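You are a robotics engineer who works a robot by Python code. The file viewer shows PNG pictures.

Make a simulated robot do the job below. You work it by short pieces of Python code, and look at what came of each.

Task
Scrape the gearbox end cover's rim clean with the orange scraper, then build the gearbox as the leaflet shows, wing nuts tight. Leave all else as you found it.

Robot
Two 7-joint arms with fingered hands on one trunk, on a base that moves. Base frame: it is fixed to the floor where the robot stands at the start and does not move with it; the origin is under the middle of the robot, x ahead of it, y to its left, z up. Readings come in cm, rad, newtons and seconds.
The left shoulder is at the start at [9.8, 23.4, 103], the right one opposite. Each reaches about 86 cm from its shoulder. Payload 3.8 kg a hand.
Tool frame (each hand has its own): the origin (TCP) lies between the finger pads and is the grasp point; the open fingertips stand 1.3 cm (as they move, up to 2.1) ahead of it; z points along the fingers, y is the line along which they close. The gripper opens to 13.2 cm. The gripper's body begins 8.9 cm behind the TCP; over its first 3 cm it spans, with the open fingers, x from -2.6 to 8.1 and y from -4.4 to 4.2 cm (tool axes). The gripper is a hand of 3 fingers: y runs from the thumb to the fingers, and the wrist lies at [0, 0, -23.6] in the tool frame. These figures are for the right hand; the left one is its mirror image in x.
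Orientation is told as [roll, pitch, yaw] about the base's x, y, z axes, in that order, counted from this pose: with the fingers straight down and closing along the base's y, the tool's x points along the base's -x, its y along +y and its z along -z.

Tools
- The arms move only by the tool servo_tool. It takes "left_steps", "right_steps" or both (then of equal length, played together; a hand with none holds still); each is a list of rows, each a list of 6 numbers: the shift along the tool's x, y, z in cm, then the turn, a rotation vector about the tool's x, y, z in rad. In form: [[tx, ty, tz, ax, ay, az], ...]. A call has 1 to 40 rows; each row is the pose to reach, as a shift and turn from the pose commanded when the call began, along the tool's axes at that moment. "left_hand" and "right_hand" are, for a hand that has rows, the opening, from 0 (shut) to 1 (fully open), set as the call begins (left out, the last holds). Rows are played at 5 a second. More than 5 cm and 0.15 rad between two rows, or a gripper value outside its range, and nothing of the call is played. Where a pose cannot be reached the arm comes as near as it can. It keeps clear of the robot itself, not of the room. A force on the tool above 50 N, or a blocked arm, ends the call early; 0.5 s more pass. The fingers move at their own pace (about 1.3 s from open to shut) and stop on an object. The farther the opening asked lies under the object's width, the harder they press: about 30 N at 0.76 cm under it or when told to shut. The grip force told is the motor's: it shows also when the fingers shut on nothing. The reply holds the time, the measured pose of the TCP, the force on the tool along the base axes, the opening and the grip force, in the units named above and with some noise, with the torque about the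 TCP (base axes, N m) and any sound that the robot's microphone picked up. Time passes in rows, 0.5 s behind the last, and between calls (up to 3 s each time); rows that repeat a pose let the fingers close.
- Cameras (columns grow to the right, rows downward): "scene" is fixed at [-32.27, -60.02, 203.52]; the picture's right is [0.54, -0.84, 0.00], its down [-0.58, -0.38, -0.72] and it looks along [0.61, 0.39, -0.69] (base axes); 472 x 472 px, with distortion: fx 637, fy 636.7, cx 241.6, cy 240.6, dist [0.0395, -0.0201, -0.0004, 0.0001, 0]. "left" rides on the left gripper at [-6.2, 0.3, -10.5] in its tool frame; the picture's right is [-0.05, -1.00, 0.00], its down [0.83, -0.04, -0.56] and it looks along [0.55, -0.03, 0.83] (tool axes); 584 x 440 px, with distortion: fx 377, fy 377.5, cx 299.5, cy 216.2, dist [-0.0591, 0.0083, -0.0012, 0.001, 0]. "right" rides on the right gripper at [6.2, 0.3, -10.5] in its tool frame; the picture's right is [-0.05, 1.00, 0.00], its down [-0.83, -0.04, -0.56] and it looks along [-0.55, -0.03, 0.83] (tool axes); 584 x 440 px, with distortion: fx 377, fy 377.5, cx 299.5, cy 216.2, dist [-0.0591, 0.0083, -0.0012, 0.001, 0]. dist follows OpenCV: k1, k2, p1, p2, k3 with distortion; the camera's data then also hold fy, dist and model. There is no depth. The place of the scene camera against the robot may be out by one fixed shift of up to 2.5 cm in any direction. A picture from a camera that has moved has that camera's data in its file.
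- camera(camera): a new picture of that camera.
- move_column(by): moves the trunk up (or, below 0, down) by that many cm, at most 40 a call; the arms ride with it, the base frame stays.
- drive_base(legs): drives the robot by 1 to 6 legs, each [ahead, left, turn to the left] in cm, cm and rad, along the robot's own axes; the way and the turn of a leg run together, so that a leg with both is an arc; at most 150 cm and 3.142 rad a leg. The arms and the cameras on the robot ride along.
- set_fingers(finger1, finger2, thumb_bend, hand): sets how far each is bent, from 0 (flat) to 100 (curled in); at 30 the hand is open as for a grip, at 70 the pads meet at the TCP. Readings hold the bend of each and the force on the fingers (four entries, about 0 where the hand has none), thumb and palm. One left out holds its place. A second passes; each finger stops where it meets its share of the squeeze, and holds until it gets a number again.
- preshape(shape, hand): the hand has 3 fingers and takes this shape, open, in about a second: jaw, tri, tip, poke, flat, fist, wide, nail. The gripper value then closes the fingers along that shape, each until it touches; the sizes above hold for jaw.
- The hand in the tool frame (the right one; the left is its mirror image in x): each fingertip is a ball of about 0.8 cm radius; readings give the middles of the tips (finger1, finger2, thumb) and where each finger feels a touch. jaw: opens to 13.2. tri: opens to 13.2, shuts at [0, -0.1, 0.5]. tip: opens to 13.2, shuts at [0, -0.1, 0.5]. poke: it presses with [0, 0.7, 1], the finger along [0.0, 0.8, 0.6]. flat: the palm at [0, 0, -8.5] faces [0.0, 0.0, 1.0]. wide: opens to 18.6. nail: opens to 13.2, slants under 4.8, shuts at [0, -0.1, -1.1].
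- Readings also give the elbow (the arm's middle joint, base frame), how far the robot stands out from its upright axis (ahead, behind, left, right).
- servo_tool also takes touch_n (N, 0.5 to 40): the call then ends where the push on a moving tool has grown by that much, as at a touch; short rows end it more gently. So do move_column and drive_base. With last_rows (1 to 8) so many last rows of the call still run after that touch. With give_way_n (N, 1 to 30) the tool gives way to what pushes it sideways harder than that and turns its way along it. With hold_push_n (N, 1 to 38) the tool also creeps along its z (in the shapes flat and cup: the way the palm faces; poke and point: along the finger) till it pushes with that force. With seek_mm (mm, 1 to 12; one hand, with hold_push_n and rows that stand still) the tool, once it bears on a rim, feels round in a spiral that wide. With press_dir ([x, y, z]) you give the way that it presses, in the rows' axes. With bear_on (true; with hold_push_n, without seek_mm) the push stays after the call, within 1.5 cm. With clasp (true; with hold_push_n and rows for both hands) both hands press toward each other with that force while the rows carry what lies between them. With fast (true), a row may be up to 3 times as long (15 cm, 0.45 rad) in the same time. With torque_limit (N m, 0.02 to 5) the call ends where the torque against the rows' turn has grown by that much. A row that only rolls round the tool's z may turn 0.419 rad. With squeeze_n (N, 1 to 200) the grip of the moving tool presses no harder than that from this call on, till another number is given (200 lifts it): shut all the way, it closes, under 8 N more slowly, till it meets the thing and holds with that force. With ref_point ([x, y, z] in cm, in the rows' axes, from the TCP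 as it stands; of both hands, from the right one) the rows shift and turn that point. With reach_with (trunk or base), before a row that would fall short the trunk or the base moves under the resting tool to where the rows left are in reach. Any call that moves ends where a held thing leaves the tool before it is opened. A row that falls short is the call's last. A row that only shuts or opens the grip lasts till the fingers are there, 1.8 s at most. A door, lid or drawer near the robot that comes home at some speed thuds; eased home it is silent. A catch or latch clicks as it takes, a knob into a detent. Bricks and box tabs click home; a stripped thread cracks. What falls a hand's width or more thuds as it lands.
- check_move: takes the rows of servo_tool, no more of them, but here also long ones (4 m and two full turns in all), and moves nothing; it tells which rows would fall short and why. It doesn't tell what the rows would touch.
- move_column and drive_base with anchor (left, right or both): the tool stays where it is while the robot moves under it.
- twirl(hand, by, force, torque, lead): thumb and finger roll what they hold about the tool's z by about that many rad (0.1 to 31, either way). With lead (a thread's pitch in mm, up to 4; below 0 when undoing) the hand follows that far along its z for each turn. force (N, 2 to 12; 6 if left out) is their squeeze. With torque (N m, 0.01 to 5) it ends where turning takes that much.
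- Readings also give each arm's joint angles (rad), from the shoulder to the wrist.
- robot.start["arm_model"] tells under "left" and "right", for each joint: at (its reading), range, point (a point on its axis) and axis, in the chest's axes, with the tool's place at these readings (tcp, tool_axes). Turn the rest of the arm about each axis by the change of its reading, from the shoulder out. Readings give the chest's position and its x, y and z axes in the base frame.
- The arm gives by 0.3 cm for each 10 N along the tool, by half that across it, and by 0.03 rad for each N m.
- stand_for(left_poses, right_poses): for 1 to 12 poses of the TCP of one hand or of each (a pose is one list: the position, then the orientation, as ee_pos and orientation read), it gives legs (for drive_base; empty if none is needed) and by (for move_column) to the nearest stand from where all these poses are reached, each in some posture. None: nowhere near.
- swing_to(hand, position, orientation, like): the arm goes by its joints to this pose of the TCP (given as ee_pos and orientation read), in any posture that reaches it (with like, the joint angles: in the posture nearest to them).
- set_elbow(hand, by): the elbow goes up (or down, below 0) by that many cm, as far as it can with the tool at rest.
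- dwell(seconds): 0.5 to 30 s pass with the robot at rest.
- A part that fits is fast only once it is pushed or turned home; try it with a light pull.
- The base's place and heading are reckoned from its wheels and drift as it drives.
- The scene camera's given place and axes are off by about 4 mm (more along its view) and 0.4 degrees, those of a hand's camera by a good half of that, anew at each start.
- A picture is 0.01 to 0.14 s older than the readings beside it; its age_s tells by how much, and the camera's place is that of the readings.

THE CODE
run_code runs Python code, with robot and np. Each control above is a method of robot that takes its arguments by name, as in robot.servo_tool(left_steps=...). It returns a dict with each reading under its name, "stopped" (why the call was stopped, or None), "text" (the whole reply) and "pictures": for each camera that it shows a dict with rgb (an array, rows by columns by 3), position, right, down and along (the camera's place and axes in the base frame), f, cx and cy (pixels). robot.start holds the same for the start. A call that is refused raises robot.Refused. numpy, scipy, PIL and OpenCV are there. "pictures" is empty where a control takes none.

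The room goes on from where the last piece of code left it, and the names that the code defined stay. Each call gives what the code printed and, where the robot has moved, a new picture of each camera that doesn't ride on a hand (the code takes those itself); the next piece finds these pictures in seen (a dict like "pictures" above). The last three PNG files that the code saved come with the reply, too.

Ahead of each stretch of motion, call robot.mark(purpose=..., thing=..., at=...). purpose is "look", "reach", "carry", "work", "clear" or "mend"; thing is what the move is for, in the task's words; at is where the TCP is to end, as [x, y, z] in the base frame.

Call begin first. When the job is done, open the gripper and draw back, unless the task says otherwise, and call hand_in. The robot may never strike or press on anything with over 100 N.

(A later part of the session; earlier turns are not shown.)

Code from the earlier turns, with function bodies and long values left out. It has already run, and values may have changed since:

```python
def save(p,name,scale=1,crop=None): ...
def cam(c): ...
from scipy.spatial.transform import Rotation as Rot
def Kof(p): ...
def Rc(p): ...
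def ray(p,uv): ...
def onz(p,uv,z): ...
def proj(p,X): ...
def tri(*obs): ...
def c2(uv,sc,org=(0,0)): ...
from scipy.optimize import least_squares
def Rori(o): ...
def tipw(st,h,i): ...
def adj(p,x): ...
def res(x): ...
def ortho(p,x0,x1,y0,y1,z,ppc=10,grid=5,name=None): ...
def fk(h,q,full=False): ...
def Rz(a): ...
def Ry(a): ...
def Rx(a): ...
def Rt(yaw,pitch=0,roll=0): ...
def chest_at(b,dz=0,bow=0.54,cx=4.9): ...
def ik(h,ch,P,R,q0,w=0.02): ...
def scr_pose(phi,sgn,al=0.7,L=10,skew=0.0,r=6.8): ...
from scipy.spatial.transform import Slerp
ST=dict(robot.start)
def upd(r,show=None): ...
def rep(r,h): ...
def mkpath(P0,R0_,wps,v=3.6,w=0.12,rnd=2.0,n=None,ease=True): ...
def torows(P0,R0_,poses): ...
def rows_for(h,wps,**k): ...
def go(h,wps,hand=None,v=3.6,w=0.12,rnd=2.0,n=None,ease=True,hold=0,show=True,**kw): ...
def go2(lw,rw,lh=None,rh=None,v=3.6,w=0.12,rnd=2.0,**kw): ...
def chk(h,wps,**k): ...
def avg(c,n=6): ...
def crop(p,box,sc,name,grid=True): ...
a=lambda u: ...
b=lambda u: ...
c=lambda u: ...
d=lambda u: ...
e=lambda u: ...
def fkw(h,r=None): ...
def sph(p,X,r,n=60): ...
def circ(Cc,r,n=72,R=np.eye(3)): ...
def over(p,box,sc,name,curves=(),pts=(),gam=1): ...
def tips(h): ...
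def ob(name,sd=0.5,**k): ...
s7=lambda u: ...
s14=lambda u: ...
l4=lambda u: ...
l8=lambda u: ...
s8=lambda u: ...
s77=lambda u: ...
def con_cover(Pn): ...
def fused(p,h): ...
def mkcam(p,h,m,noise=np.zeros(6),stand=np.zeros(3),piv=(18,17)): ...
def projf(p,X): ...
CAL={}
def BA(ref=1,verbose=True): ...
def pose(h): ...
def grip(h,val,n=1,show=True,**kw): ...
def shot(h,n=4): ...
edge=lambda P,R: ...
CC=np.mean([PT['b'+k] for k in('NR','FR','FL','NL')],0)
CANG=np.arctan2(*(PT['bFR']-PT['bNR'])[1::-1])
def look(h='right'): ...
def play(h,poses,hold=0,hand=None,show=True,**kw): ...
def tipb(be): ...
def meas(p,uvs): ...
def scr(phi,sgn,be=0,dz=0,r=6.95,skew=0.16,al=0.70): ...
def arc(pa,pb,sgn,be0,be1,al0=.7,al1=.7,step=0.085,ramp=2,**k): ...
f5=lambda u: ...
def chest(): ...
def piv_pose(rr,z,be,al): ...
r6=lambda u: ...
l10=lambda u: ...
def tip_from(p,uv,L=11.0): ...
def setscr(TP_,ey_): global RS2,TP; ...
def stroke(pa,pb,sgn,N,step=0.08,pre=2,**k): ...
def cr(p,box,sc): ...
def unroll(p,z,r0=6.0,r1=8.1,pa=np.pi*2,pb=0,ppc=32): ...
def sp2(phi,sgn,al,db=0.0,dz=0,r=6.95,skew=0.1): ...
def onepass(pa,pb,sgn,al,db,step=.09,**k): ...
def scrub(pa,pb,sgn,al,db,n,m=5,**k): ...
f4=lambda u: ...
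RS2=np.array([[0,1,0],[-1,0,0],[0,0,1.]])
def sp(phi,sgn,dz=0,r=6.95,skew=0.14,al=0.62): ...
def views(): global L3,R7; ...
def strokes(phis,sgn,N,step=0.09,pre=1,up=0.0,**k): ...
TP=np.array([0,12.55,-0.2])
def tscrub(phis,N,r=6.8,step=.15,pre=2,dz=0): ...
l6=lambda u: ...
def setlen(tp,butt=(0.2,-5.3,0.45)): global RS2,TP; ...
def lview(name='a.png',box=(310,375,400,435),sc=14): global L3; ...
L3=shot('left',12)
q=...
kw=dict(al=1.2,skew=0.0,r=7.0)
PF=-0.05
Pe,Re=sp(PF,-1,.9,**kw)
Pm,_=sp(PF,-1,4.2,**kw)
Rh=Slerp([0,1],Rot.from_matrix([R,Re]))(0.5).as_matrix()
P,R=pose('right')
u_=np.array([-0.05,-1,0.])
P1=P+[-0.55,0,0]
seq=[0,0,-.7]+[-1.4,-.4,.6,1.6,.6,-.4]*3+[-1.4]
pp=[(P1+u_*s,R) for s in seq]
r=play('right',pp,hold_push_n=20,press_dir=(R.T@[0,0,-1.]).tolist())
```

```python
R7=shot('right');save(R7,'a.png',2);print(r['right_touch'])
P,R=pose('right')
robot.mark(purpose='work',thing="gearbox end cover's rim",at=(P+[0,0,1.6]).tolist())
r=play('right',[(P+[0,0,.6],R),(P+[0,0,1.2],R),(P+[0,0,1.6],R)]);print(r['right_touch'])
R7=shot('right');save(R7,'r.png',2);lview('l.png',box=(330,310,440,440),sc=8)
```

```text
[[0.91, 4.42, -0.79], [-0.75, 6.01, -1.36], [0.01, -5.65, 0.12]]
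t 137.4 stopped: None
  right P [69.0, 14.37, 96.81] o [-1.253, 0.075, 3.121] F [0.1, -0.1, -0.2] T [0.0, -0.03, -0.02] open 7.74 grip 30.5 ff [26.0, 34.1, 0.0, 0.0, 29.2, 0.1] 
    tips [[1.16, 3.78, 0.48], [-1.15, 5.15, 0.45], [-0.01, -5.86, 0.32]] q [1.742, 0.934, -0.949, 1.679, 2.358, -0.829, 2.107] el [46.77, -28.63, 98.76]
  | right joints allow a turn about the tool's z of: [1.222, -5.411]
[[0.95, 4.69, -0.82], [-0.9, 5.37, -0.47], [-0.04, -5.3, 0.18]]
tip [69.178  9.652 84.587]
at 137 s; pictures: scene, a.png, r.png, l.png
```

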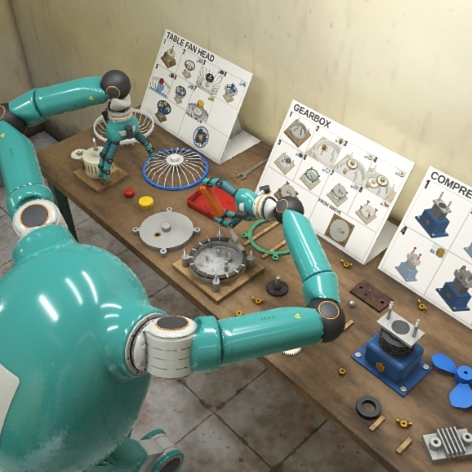

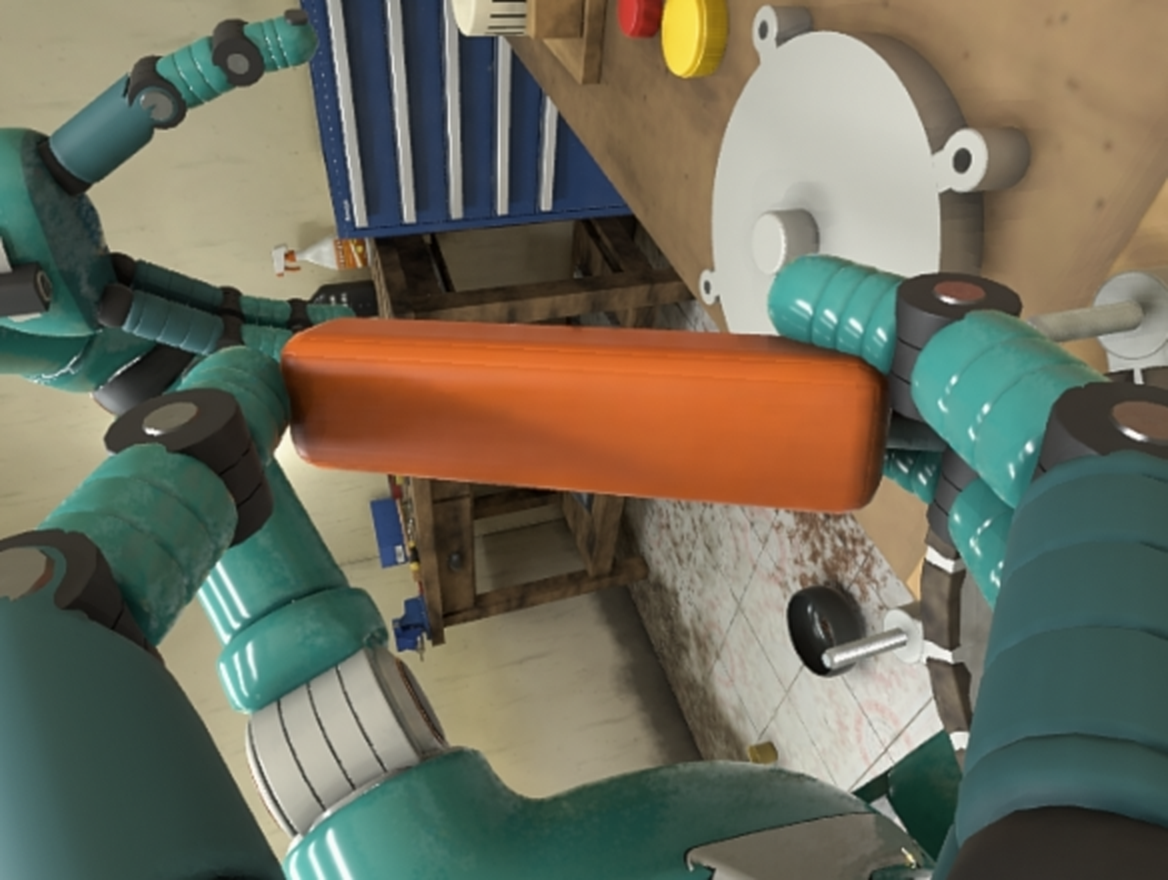

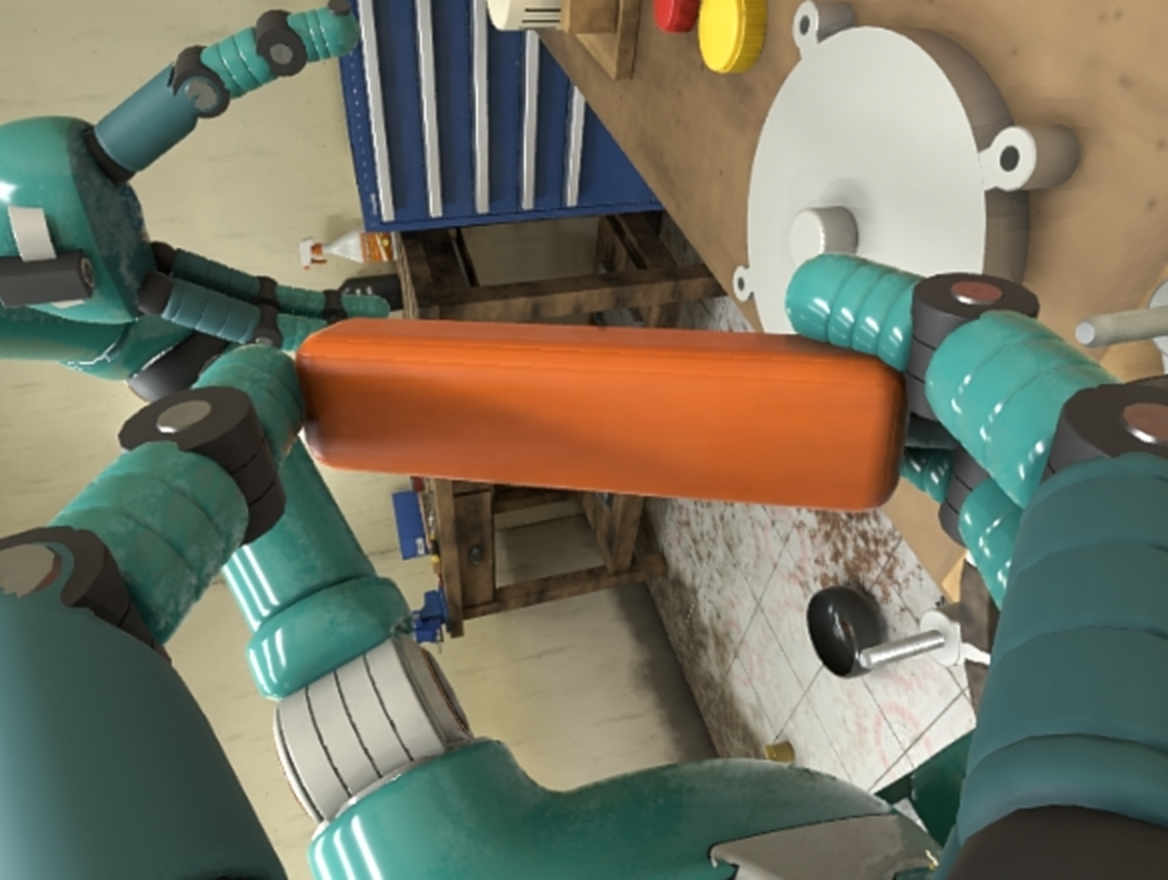

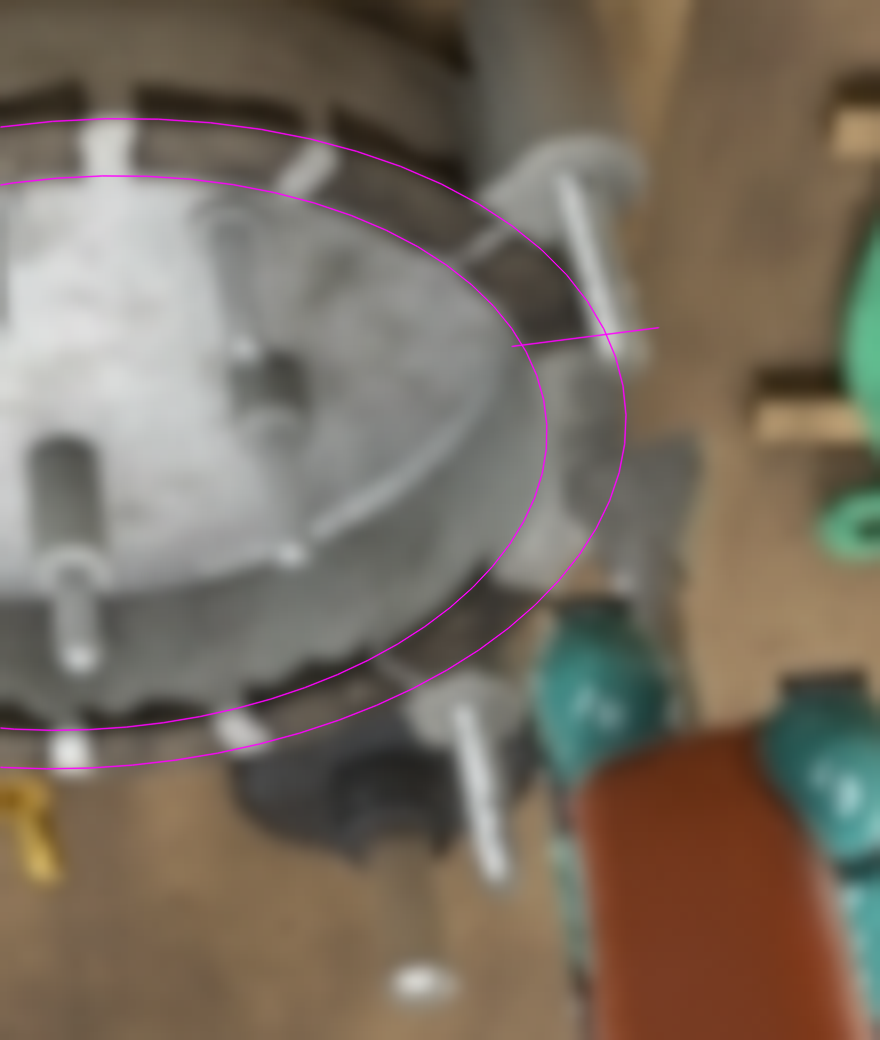

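```python
setlen([-0.55,13.05,-2.55],(0.1,-5.1,0.15))
def up(phi,az,al=1.45,dz=0,r=7.0):   # az: the way the fingers point; blade leans toward az+pi
    T=CC+[r*np.cos(phi),r*np.sin(phi),dz];R=Rt(az+np.pi,al)@RS2.T
    return T-R@TP,R
FL=[CANG+np.pi/16+k*np.pi/8 for k in range(16)]
for b,dz,bow,cx in(((18.19,17.44,-.23),0,.54,4.9),((8,17.44,-.23),0,.54,4.9),((10,25,-.23),0,.54,4.9)):
    ch=chest_at(b,dz,bow,cx);print(b)
    for k,ph in enumerate(FL):
        t=(np.degrees(ph)+90+25)%180-25;az=np.radians(np.clip(t,25,112))
        P_,R_=up(ph,az,al=1.35);q,er,el=ik('right',ch,P_,R_,np.array(ST['right_joint angles']));print(k,round(np.degrees(ph)),round(t),round(np.degrees(az)),q.round(2),round(er,2),el.round(),'wrist',(P_-23.6*R_[:,2]).round())
```

```text
(18.19, 17.44, -0.23)
0 -3 87 87 [ 1.54  0.9  -0.77  1.65  2.52 -0.85  1.94] 0.0 [ 45. -29.  93.] wrist [ 68. -12.  99.]
1 20 110 110 [ 1.66  0.64 -0.73  1.26  2.54 -1.37  1.83] 0.0 [ 50. -21.  93.] wrist [75. -8. 99.]
2 42 132 112 [ 1.67  0.61 -0.75  1.3   2.54 -1.34  1.84] 0.0 [ 50. -21.  93.] wrist [75. -5. 99.]
3 65 155 112 [ 1.65  0.63 -0.78  1.42  2.54 -1.25  1.87] 0.0 [ 50. -21.  92.] wrist [73. -3. 99.]
4 87 -3 25 [ 0.79 -0.36 -0.47  2.4  -0.13 -1.27  2.91] 0.0 [30.  6. 73.] wrist [44.  7. 99.]
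5 110 20 25 [ 0.88 -0.13 -0.66  2.49  2.84  1.35  0.12] 1.18 [33. -1. 72.] wrist [42.  7. 99.]
6 132 42 42 [ 2.95  0.56 -2.55  2.49  2.6   1.36  2.83] 2.41 [ 45. -10. 127.] wrist [43.  0. 99.]
7 155 65 65 [ 0.93 -0.11  0.03  2.46  1.05 -1.61  2.76] 0.0 [35. -3. 72.] wrist [47. -6. 99.]
8 177 87 87 [ 1.26  1.07 -0.59  2.22  2.28 -0.63  2.24] 0.0 [ 37. -34.  90.] wrist [ 54. -11.  99.]
9 200 110 110 [ 1.34  0.92 -0.55  1.9   2.54 -1.18  1.99] 0.0 [ 41. -31.  89.] wrist [ 62. -12.  99.]
10 222 132 112 [ 1.33  0.88 -0.49  1.79  2.55 -1.33  1.99] 0.0 [ 41. -30.  88.] wrist [ 64. -14.  99.]
11 245 155 112 [ 1.36  0.86 -0.47  1.68  2.55 -1.42  1.97] 0.0 [ 42. -29.  89.] wrist [ 67. -16.  99.]
12 267 -3 25 [ 1.86  1.39 -1.45  2.49  2.84  0.79  1.82] 3.4 [ 37. -36. 105.] wrist [44. -7. 99.]
13 290 20 25 [ 2.83  1.   -2.55  2.49  2.69  1.2   2.54] 0.51 [ 42. -24. 123.] wrist [46. -7. 99.]
14 312 42 42 [ 2.22  1.36 -1.82  2.33  2.55  0.53  2.23] 0.0 [ 39. -34. 111.] wrist [ 52. -10.  99.]
15 335 65 65 [ 1.49  1.15 -0.85  2.01  2.22 -0.3   2.31] 0.0 [ 40. -34.  96.] wrist [ 60. -12.  99.]
(8, 17.44, -0.23)
0 -3 87 87 [ 1.73  0.66 -0.79  1.06  2.54 -1.12  1.78] 0.0 [ 40. -22.  95.] wrist [ 68. -12.  99.]
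1 20 110 110 [ 2.04  0.29 -0.86  0.19  2.6  -1.8   1.5 ] 0.83 [ 44.  -8. 101.] wrist [75. -8. 99.]
2 42 132 112 [ 2.04  0.25 -0.84  0.19  2.58 -1.82  1.51] 0.46 [ 44.  -6. 101.] wrist [75. -5. 99.]
3 65 155 112 [ 1.91  0.36 -0.79  0.61  2.54 -1.63  1.64] 0.0 [ 44. -11.  98.] wrist [73. -3. 99.]
4 87 -3 25 [ 1.04 -0.33 -0.21  2.08  0.02 -1.12  2.89] 0.0 [26.  5. 76.] wrist [44.  7. 99.]
5 110 20 25 [ 0.97 -0.34 -0.27  2.18 -0.   -1.17  2.9 ] 0.0 [25.  5. 75.] wrist [42.  7. 99.]
6 132 42 42 [ 1.02 -0.18 -0.12  2.23  0.5  -1.3   2.79] 0.0 [27. -0. 74.] wrist [43.  0. 99.]
7 155 65 65 [ 1.85  1.16 -1.31  2.13  2.28  0.05  2.35] 0.0 [ 33. -32. 103.] wrist [47. -6. 99.]
8 177 87 87 [ 1.49  0.96 -0.76  1.82  2.49 -0.75  1.99] 0.0 [ 33. -31.  93.] wrist [ 54. -11.  99.]
9 200 110 110 [ 1.55  0.75 -0.64  1.42  2.54 -1.39  1.88] 0.0 [ 37. -25.  91.] wrist [ 62. -12.  99.]
10 222 132 112 [ 1.58  0.73 -0.61  1.28  2.54 -1.54  1.85] 0.0 [ 37. -25.  92.] wrist [ 64. -14.  99.]
11 245 155 112 [ 1.63  0.7  -0.61  1.13  2.54 -1.63  1.81] 0.0 [ 38. -24.  93.] wrist [ 67. -16.  99.]
12 267 -3 25 [ 2.48  1.17 -2.1   2.26  2.79  0.89  2.25] 0.01 [ 32. -29. 116.] wrist [44. -7. 99.]
13 290 20 25 [ 2.53  1.09 -2.16  2.16  2.76  0.87  2.35] 0.02 [ 34. -27. 117.] wrist [46. -7. 99.]
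14 312 42 42 [ 1.18  0.2   0.04  1.9   0.91 -1.12  2.74] 0.0 [ 32. -13.  77.] wrist [ 52. -10.  99.]
15 335 65 65 [ 1.6   0.91 -0.84  1.55  2.37 -0.52  2.07] 0.0 [ 35. -29.  94.] wrist [ 60. -12.  99.]
(10, 25, -0.23)
0 -3 87 87 [ 1.64  0.79 -0.69  1.13  2.54 -1.24  1.8 ] 0.0 [ 39. -18.  94.] wrist [ 68. -12.  99.]
1 20 110 110 [ 1.94  0.46 -0.79  0.37  2.56 -1.88  1.56] 0.0 [ 46.  -6. 100.] wrist [75. -8. 99.]
2 42 132 112 [ 1.88  0.49 -0.76  0.57  2.56 -1.79  1.62] 0.0 [45. -8. 98.] wrist [75. -5. 99.]
3 65 155 112 [ 1.78  0.55 -0.72  0.85  2.54 -1.65  1.71] 0.0 [ 44. -10.  95.] wrist [73. -3. 99.]
4 87 -3 25 [ 2.88  0.66 -2.54  2.26  2.84  1.19  2.78] 0.39 [ 37.  -6. 126.] wrist [44.  7. 99.]
5 110 20 25 [ 2.89  0.69 -2.53  2.36  2.84  1.26  2.73] 0.44 [ 37.  -7. 126.] wrist [42.  7. 99.]
6 132 42 42 [ 2.42  1.24 -2.03  2.37  2.55  0.7   2.31] 0.0 [ 33. -24. 114.] wrist [43.  0. 99.]
7 155 65 65 [ 1.37  1.26 -0.77  2.17  2.19 -0.27  2.36] 0.0 [ 28. -29.  96.] wrist [47. -6. 99.]
8 177 87 87 [ 1.3   1.07 -0.55  1.84  2.54 -0.93  1.97] 0.0 [ 30. -26.  92.] wrist [ 54. -11.  99.]
9 200 110 110 [ 1.42  0.85 -0.46  1.45  2.55 -1.55  1.91] 0.0 [ 35. -21.  90.] wrist [ 62. -12.  99.]
10 222 132 112 [ 1.47  0.82 -0.45  1.3   2.55 -1.69  1.88] 0.0 [ 36. -20.  91.] wrist [ 64. -14.  99.]
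11 245 155 112 [ 1.55  0.82 -0.52  1.14  2.58 -1.76  1.81] 0.0 [ 38. -20.  93.] wrist [ 67. -16.  99.]
12 267 -3 25 [ 1.06 -0.04  0.35  2.28  0.64 -1.43  2.69] 0.0 [30.  1. 74.] wrist [44. -7. 99.]
13 290 20 25 [ 1.09 -0.02  0.32  2.19  0.62 -1.36  2.69] 0.0 [31.  1. 75.] wrist [46. -7. 99.]
14 312 42 42 [ 1.11  0.64 -0.07  1.94  1.23 -0.87  2.83] 0.0 [ 30. -18.  80.] wrist [ 52. -10.  99.]
15 335 65 65 [ 1.46  1.03 -0.68  1.58  2.43 -0.67  2.01] 0.0 [ 33. -25.  94.] wrist [ 60. -12.  99.]
at 137 s; pictures: none, as the robot has not moved
```

```python
P,R=pose('right');AZ=np.radians(100)
Pe,Re=up(FL[1],AZ,1.4,0.9,r=6.9)
pp=mkpath(P,R,[(P+[0,0,.8],R),(Pe,Re)],v=1.6,rnd=.2,ease=False)
print(robot.check_move(right_steps=torows(P,R,pp))['text'][:200])
robot.mark(purpose='work',thing="gearbox end cover's rim",at=Pe.tolist())
r=play('right',pp+[up(FL[1],AZ,1.4,dz,r=6.9) for dz in(.5,.2,-.1,-.35,-.6)],touch_n=3)
lview('l.png',box=(340,310,440,410),sc=10);S3=avg('scene',8);S3=adj(S3,CAL['scene']);P,R=pose('right');over(S3,(190,195,280,285),10,'a.png',[np.array([P+R@(TP+s*RS2[:,1]) for s in(-1,1)])])
```

```text
every row is in reach
right fingertips at the last pose, as now bent (base frame): [[69.4, 14.5, 95.0], [67.1, 14.0, 93.5], [67.9, 14.2, 104.7]]
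t 139.9 stopped: stopped in row 9 (right hand): the force on the tool changed by as much as was asked; the commanded pose now lies on the row's line, as far along as the tool got
  right P [68.1, 13.79, 97.92] o [-1.554, 0.038, -2.963] F [0.0, 0.4, -0.1] T [-0.06, -0.04, 0.01] open 7.74 grip 29.8 ff [26.5, 34.0, 0.0, 0.1, 28.8, 0.1] 
    tips [[1.16, 3.78, 0.48], [-1.15, 5.15, 0.45], [-0.01, -5.86, 0.32]] q [1.536, 0.705, -0.675, 1.447, 2.508, -1.147, 1.874] el [47.6, -24.24, 91.0]
  | right joints allow a turn about the tool's z of: [1.222, -5.236]
  | stopped in row 9 (right hand): the force on the tool changed by as much as was asked; the commanded pose now lies on the row's line, as far along as the tool got
tip [68.503 11.096 84.929]
at 140 s; pictures: scene, l.png, a.png
```

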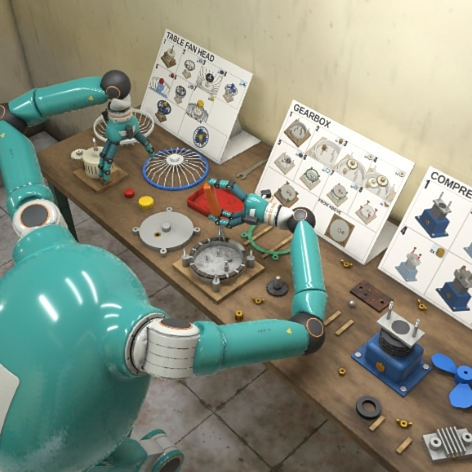

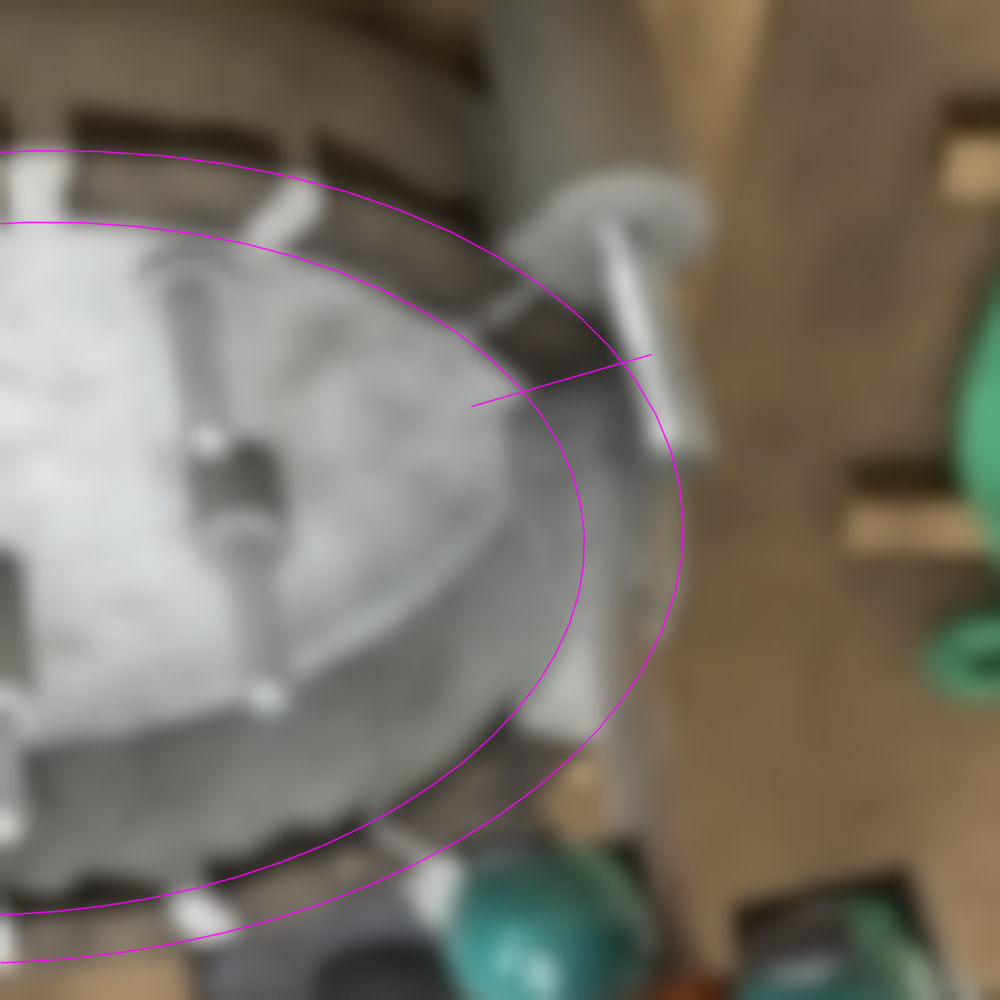

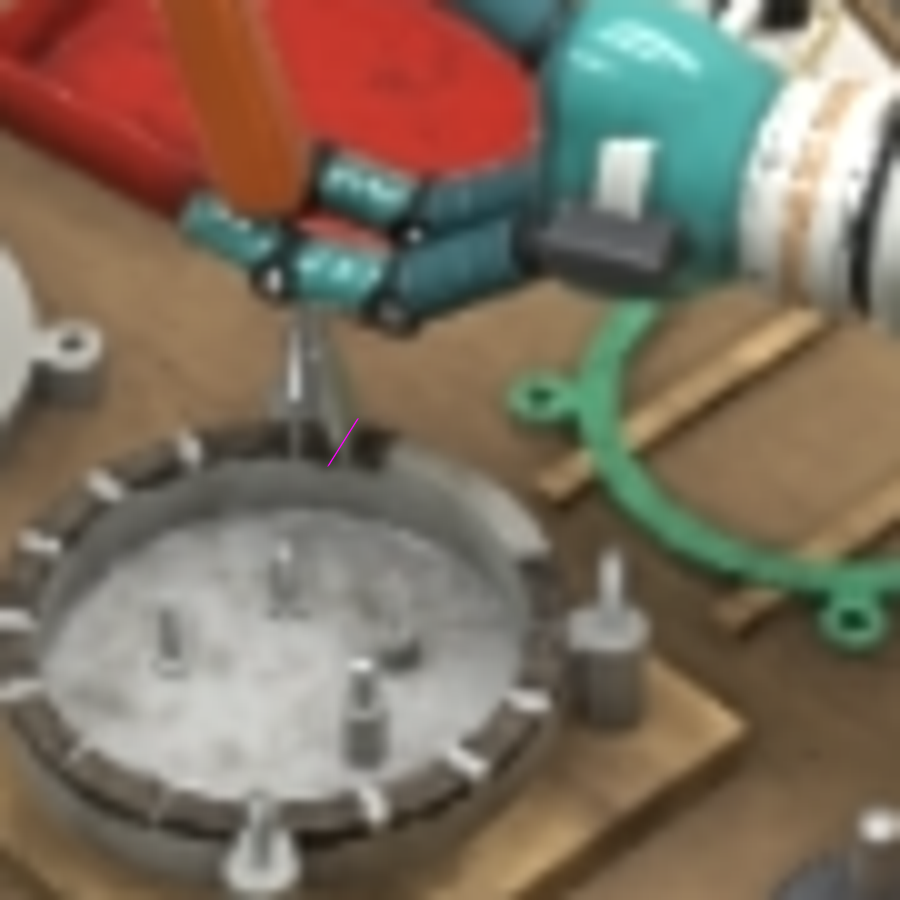

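```python
def sview():
    global S3
    lview('l.png',box=(260,310,440,430),sc=7);S3=adj(avg('scene',8),CAL['scene']);P,R=pose('right');over(S3,(175,205,265,295),10,'a.png',[np.array([P+R@(TP+s*RS2[:,1]) for s in(-1,1)])])
r=tscrub([0.52,0.14,0.52,0.14,0.52,0.0],11.0,r=6.65,step=.13);sview()
```

```text
t 142.9 stopped: stopped in row 13 (right hand): the held thing left the tool; the commanded pose is now the measured one
  right P [67.6, 14.01, 97.26] o [-1.553, 0.04, -2.963] F [0.7, 0.3, -0.6] T [-0.02, -0.05, 0.0] open 1.55 grip 29.7 ff [7.2, 10.3, 0.0, 0.1, 1.3, 0.0] 
    tips [[1.16, 0.17, -0.1], [-1.21, 0.35, -0.1], [0.04, -0.28, -0.46]] q [1.515, 0.7, -0.663, 1.463, 2.489, -1.145, 1.876] el [47.17, -24.3, 90.0]
  | right joints allow a turn about the tool's z of: [1.396, -5.061]
  | stopped in row 13 (right hand): the held thing left the tool; the commanded pose is now the measured one
tip [68.112 11.255 84.323]
at 143 s; pictures: scene, l.png, a.png
```

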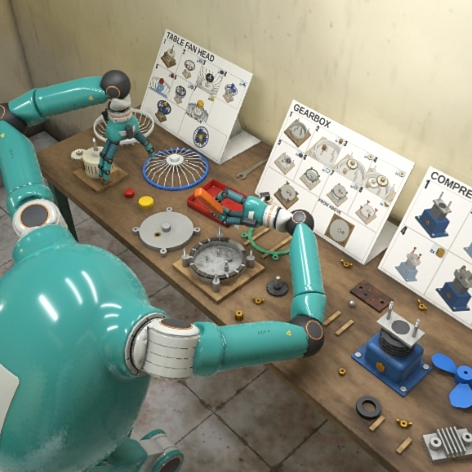

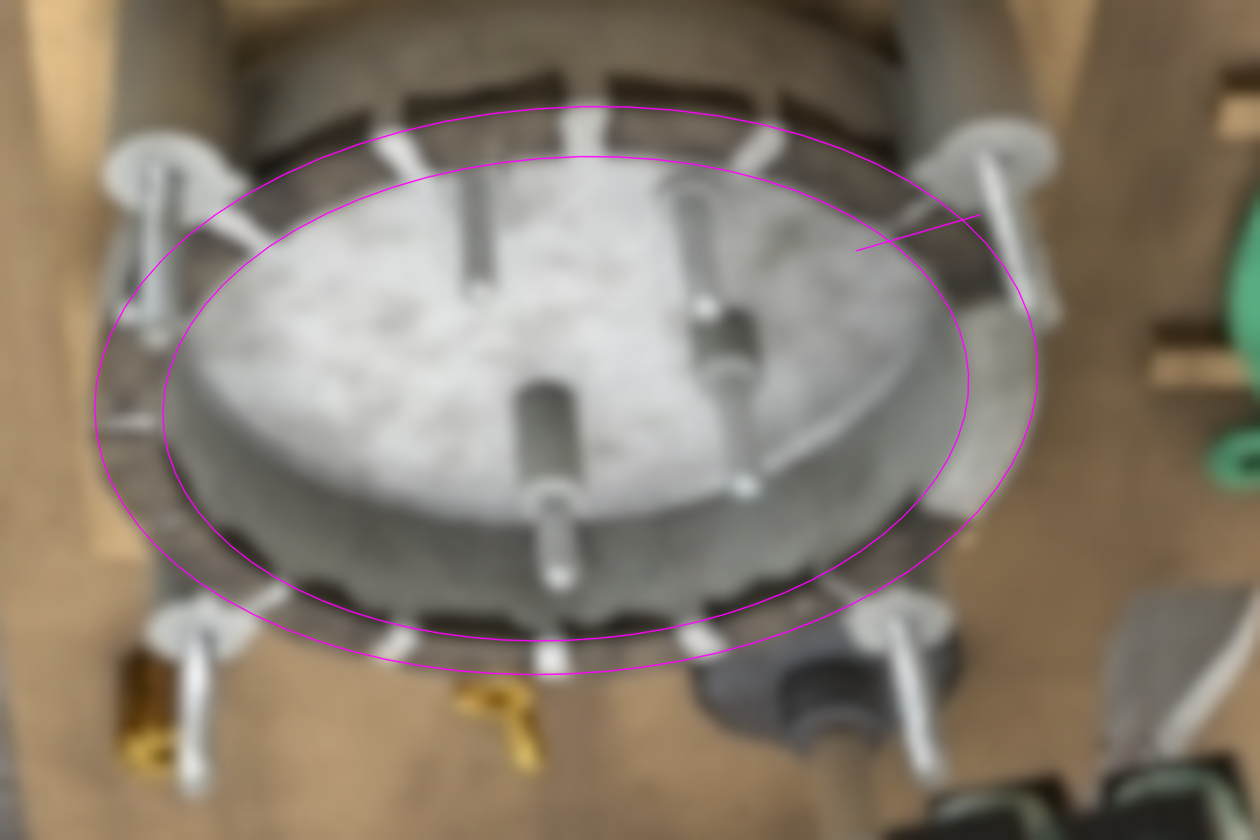

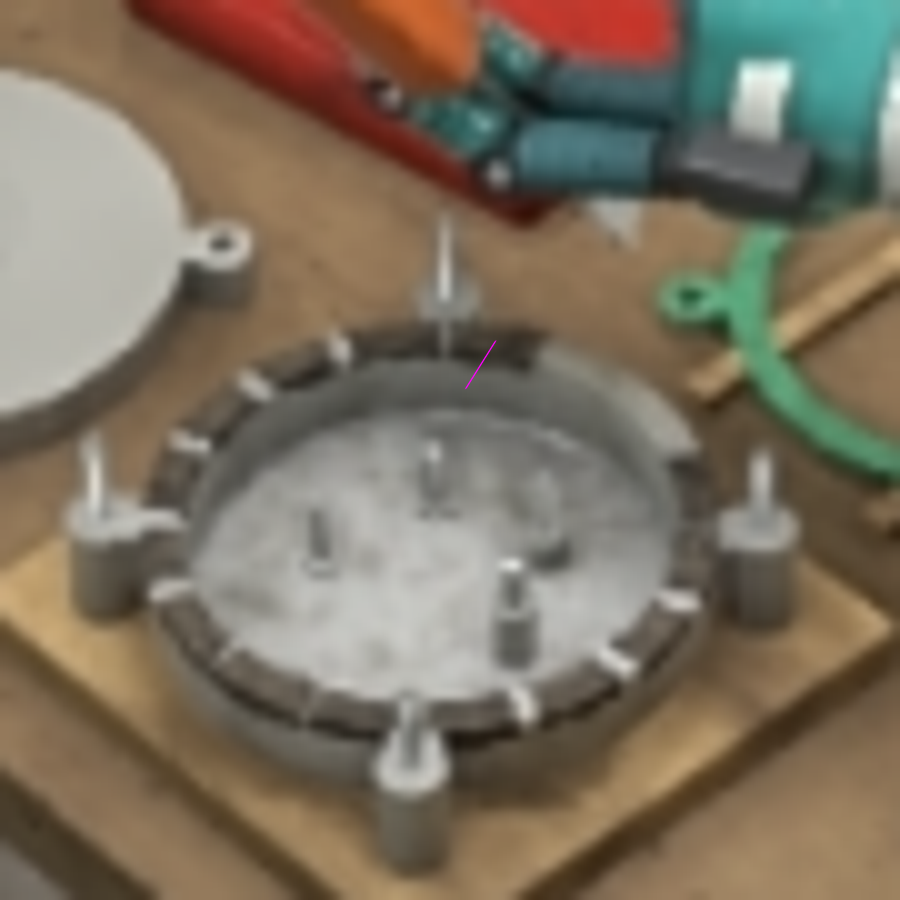

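```python
print(r['text'][r['text'].find('right_ee'):])
R7=shot('right');save(R7,'r.png',2);L3=shot('left',8);crop(L3,(330,330,520,440),7,'l.png');crop(S3,(180,170,310,260),10,'a.png')
```

```text
right_ee_pos: [67.6, 14.01, 97.26]
right_orientation: [-1.553, 0.04, -2.963]
right_contact_force: [0.7, 0.3, -0.6]
right_torque: [-0.02, -0.05, 0.0]
right_opening: 1.55
right_finger_force: 29.7
right_shape: jaw
right_bend: [74.0, 73.0, 75.0]
right_finger forces: [7.2, 10.3, 0.0, 0.1, 1.3, 0.0]
right_fingertips: [[1.16, 0.17, -0.1], [-1.21, 0.35, -0.1], [0.04, -0.28, -0.46]]
right_touch: [[0.33, 4.22, -4.18], [-0.69, 3.21, -3.39], [-0.8, -1.62, -2.21]]
right_joint angles: [1.515, 0.7, -0.663, 1.463, 2.489, -1.145, 1.876]
right_elbow: [47.17, -24.3, 90.0]
right joints allow a turn about the tool's z of: [1.396, -5.061]
trunk travel left (down, up): [-32.9, 15.2]
robot x, y, heading: [18.19, 17.45, -0.23]
stands out: [64.1, 28.2, 59.2, 41.8]
chest position: [23.1, 16.27, 102.94]
chest axes: [[0.8379, -0.1959, -0.5095], [0.2274, 0.9738, -0.0004], [0.4962, -0.1156, 0.8605]]
stopped in row 13 (right hand): the held thing left the tool; the commanded pose is now the measured one
at 143 s; pictures: r.png, l.png, a.png
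```

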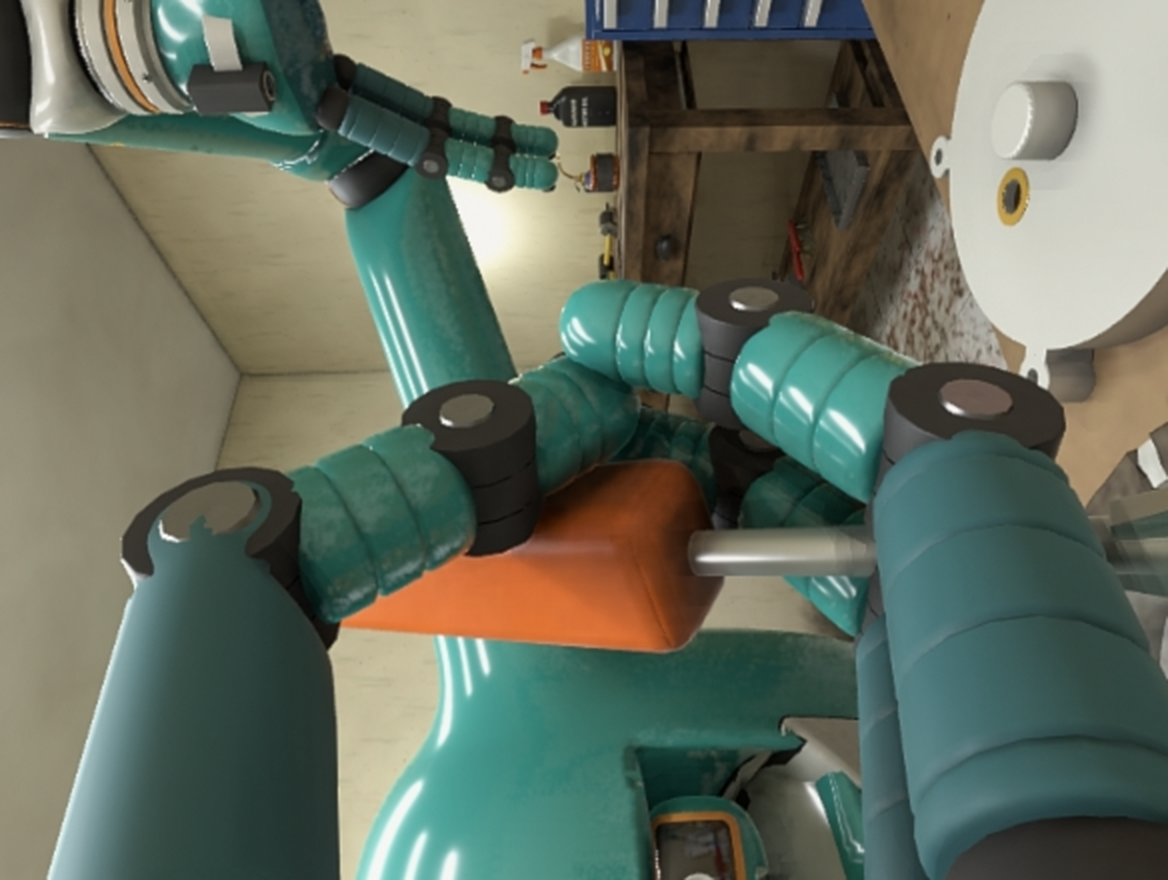

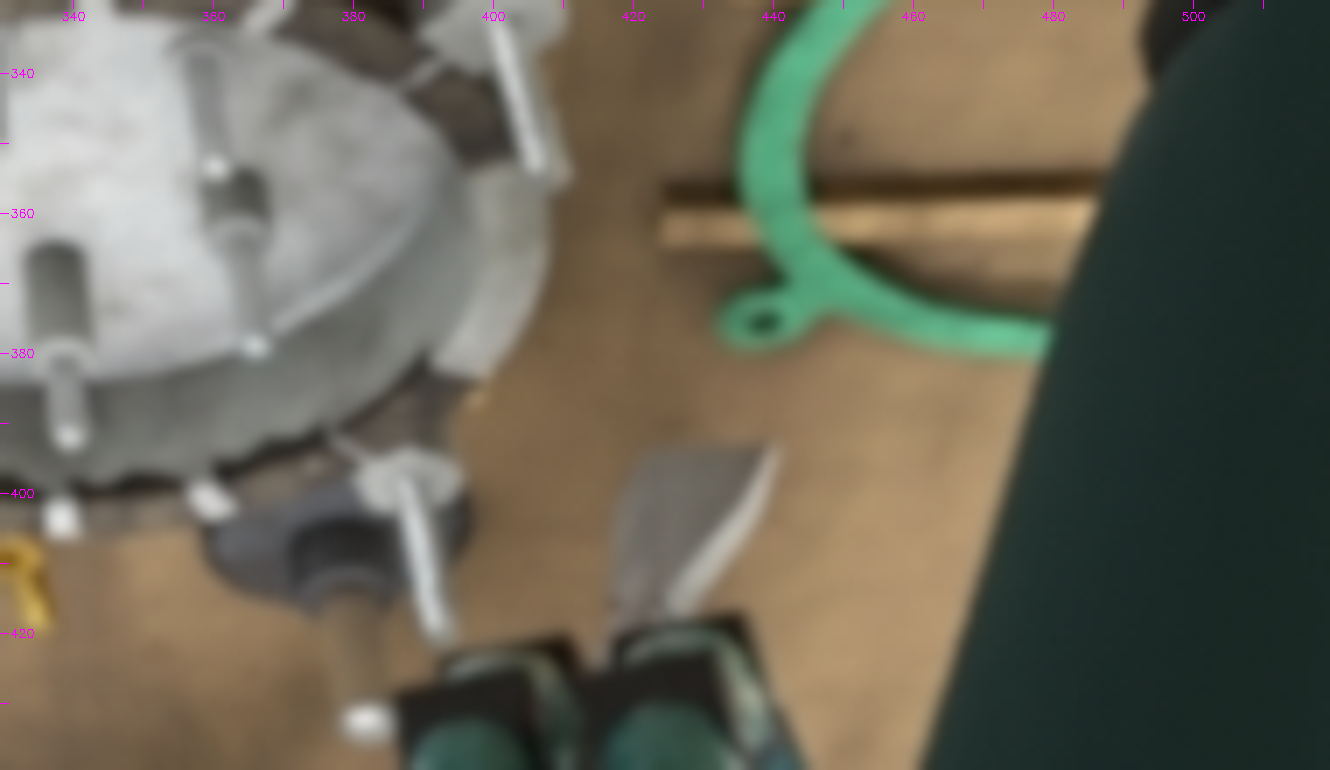

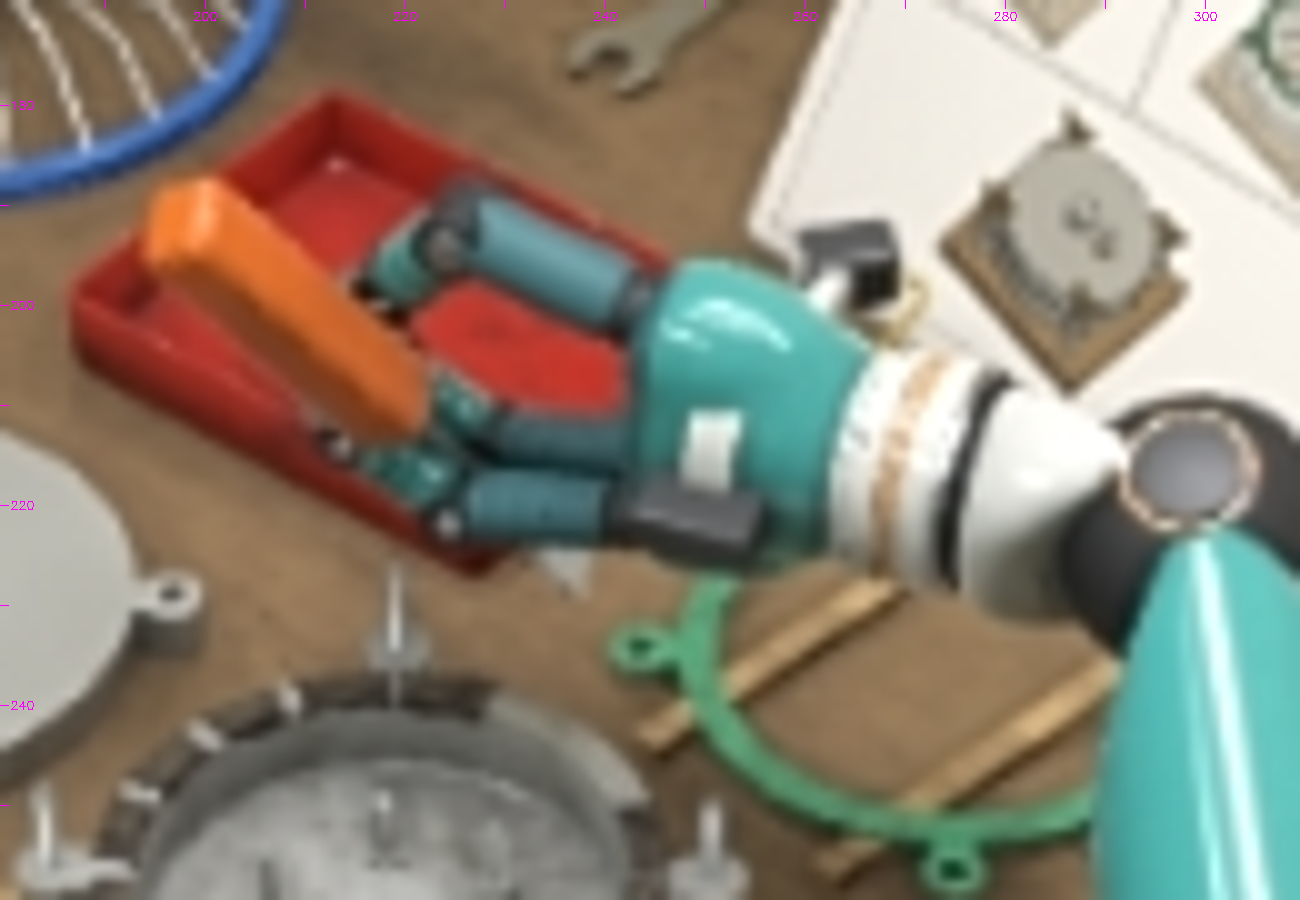

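```python
S3=adj(avg('scene',16),CAL['scene'])
crop(S3,(188,180,248,236),18,'a.png');crop(R7,(160,210,450,340),5,'r.png')
P,R=R7['toolc']
l7=lambda u:c2(u,7,(330,330));s10=lambda u:c2(u,10,(180,170))
print(tri((L3,l7((778,445))),(S3,s10((585,597)))),tri((L3,l7((645,450))),(S3,s10((585,597)))))
X=tri((R7,e((692,553))),(S3,s10((415,425))));print(X,R.T@(X[0]-P))
```

```text
(array([71.418,  7.869, 88.454]), [0.69, 0.69]) (array([70.176,  7.671, 88.656]), [0.13, 0.13])
(array([67.127, 10.832, 95.958]), [0.27, 0.27]) [-1.187  1.377 -2.984]
at 143 s; pictures: a.png, r.png
```

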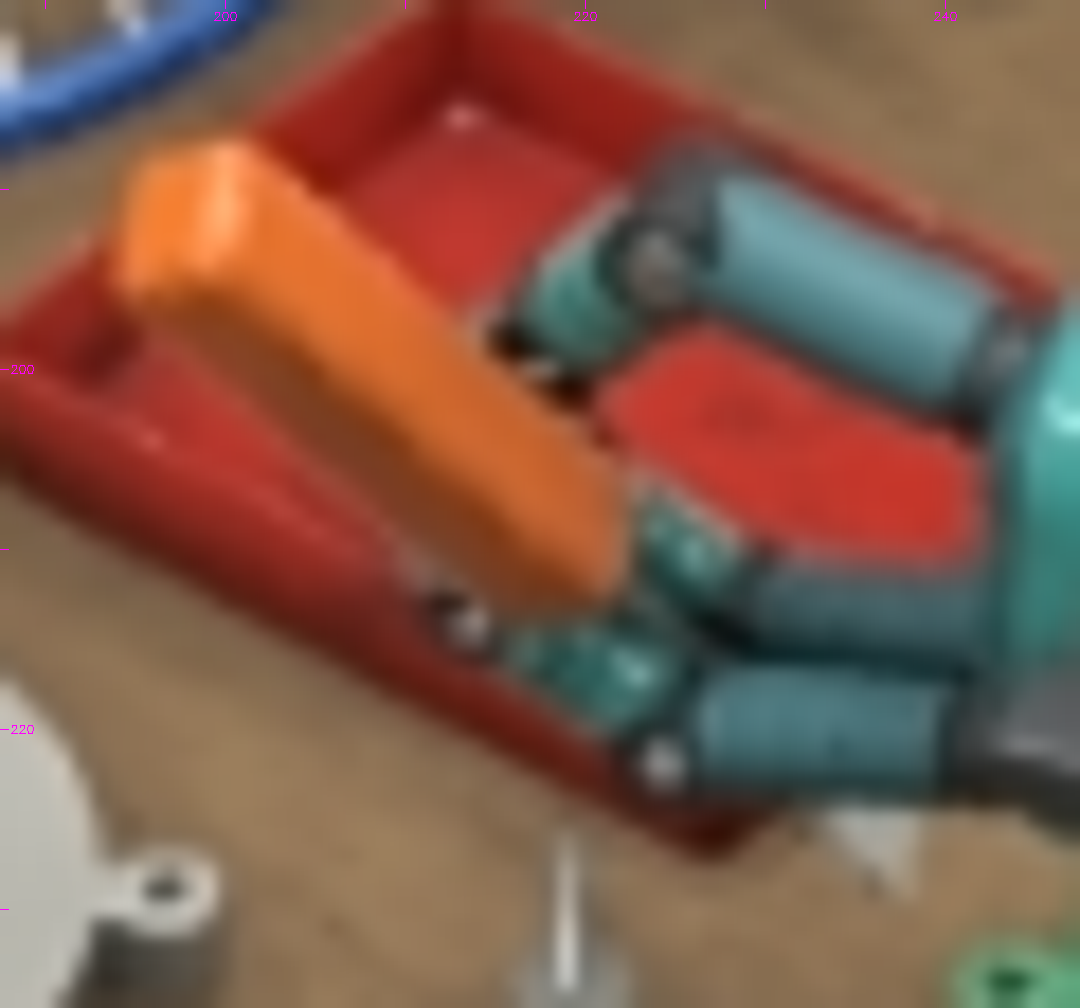

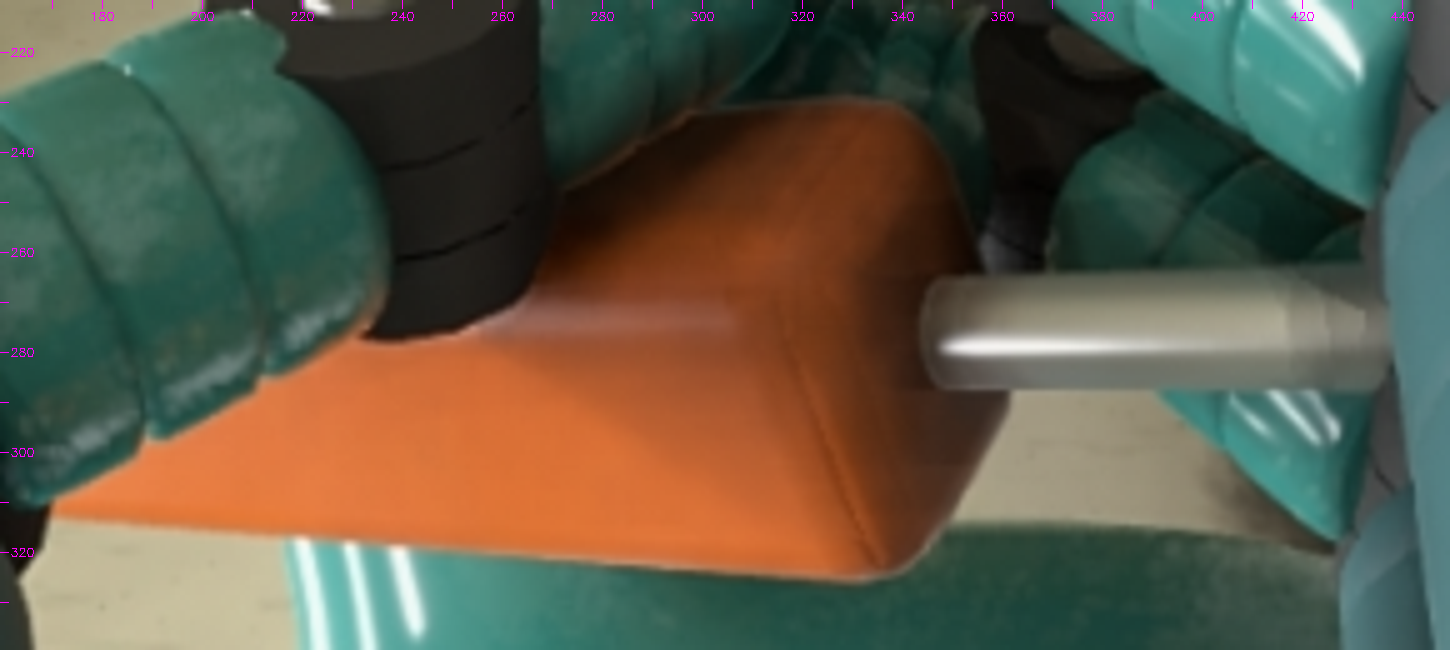

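```python
HL=9.6;BL=8.65
def sdf_box(X,rr=0.4):
    q=np.abs(X-[-HL/2,0,0])-[HL/2-rr,1.2-rr,1.2-rr];return np.linalg.norm(np.maximum(q,0),axis=-1)+np.minimum(q.max(-1),0)-rr
def fit_scr(x0,pts,sil,lines=()):
    def f(x):
        O=x[:3];M=Rot.from_rotvec(x[3:]).as_matrix();r=[]
        for p,uv,X,sd in pts: r+=list((projf(p,O+M@np.array(X))-uv)/sd)
        for p,uv,sd in sil:
            o,d_=ray(p,uv);o=M.T@(o-O);d_=M.T@d_;s0=-o@d_;s=s0+np.linspace(-14,14,1401);r.append(sdf_box(o+np.outer(s,d_)).min()/sd)
        for p,uv,sd in lines:
            o,d_=ray(p,uv);n=np.cross(d_,M[:,0]);r.append((o-O)@n/np.linalg.norm(n)/sd)
        return np.array(r)
    s=least_squares(f,x0,diff_step=1e-4,loss='soft_l1',f_scale=2);print('res',s.fun.round(1));return s.x[:3],Rot.from_rotvec(s.x[3:]).as_matrix()
def scr_curves(O,M):
    c_=[np.array([[x,1.1*a_,1.1*b_] for a_,b_ in((1,1),(1,-1),(-1,-1),(-1,1),(1,1))]) for x in(-.1,-HL+.1)]+[np.array([[-.1,1.1*a_,1.1*b_],[-HL+.1,1.1*a_,1.1*b_]]) for a_ in(1,-1) for b_ in(1,-1)]
    c_+=[np.array([[0,0,0],[5.3,0,0],[5.3,.45,0],[7.4,1,0],[BL,1,0],[BL,-1,0],[7.4,-1,0],[5.3,-.45,0],[5.3,0,0]])]
    return [O+k@M.T for k in c_]
r5=lambda u:c2(u,5,(160,210));s18=lambda u:c2(u,18,(188,180))
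ux=np.array([70.8,7.8,88.5])-[67.1,10.8,96];ux/=np.linalg.norm(ux);uy=np.array([1.,.5,0]);uy-=ux*(ux@uy);uy/=np.linalg.norm(uy)
x0=np.r_[67.1,10.8,96,Rot.from_matrix(np.stack([ux,uy,np.cross(ux,uy)],1)).as_rotvec()]
pts=[(R7,r5((945,333)),[0,0,0],2),(S3,s18((180,225)),[-HL,0,0],.7),(L3,l7((778,445)),[BL,1,0],1),(L3,l7((645,450)),[BL,-1,0],1.5),(S3,s18((905,895)),[BL,-1,0],1)]
sil=[(R7,r5(u_),.03) for u_ in((60,517),(450,550),(840,583),(720,110),(870,98),(1005,410),(950,525))]+[(S3,s18(u_),.1) for u_ in((300,185),(560,420),(200,375),(420,555))]
O,M=fit_scr(x0,pts,sil,[(R7,r5((1300,328)),.03)]);print(O,M,'butt',O-HL*M[:,0],'tip',O+BL*M[:,0]);print('tool',R.T@(O-P),R.T@M)
over(R7,(100,130,584,400),3,'r.png',scr_curves(O,M));over(S3,(180,170,270,250),12,'a.png',scr_curves(O,M));over(L3,(380,370,470,440),10,'l.png',scr_curves(O,M))
```

```text
res [-1.2 -0.4 -0.9 -1.1 -1.7 -1.3  1.4  2.8  0.8  0.   0.2 -0.9 -0.8  0.4  0.3 -2.8  2.7 -0.6 -1.7 -0.5 -1.   0.3]
[67.04  11.159 96.105] [[ 0.453  0.77   0.448]
 [-0.361  0.619 -0.698]
 [-0.815  0.154  0.559]] butt [ 62.689  14.629 103.927] tip [70.96   8.032 89.056]
tool [-1.209  1.224 -2.65 ] [[ 0.348  0.874  0.339]
 [ 0.838 -0.128 -0.531]
 [-0.42   0.469 -0.777]]
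at 143 s; pictures: r.png, a.png, l.png
```

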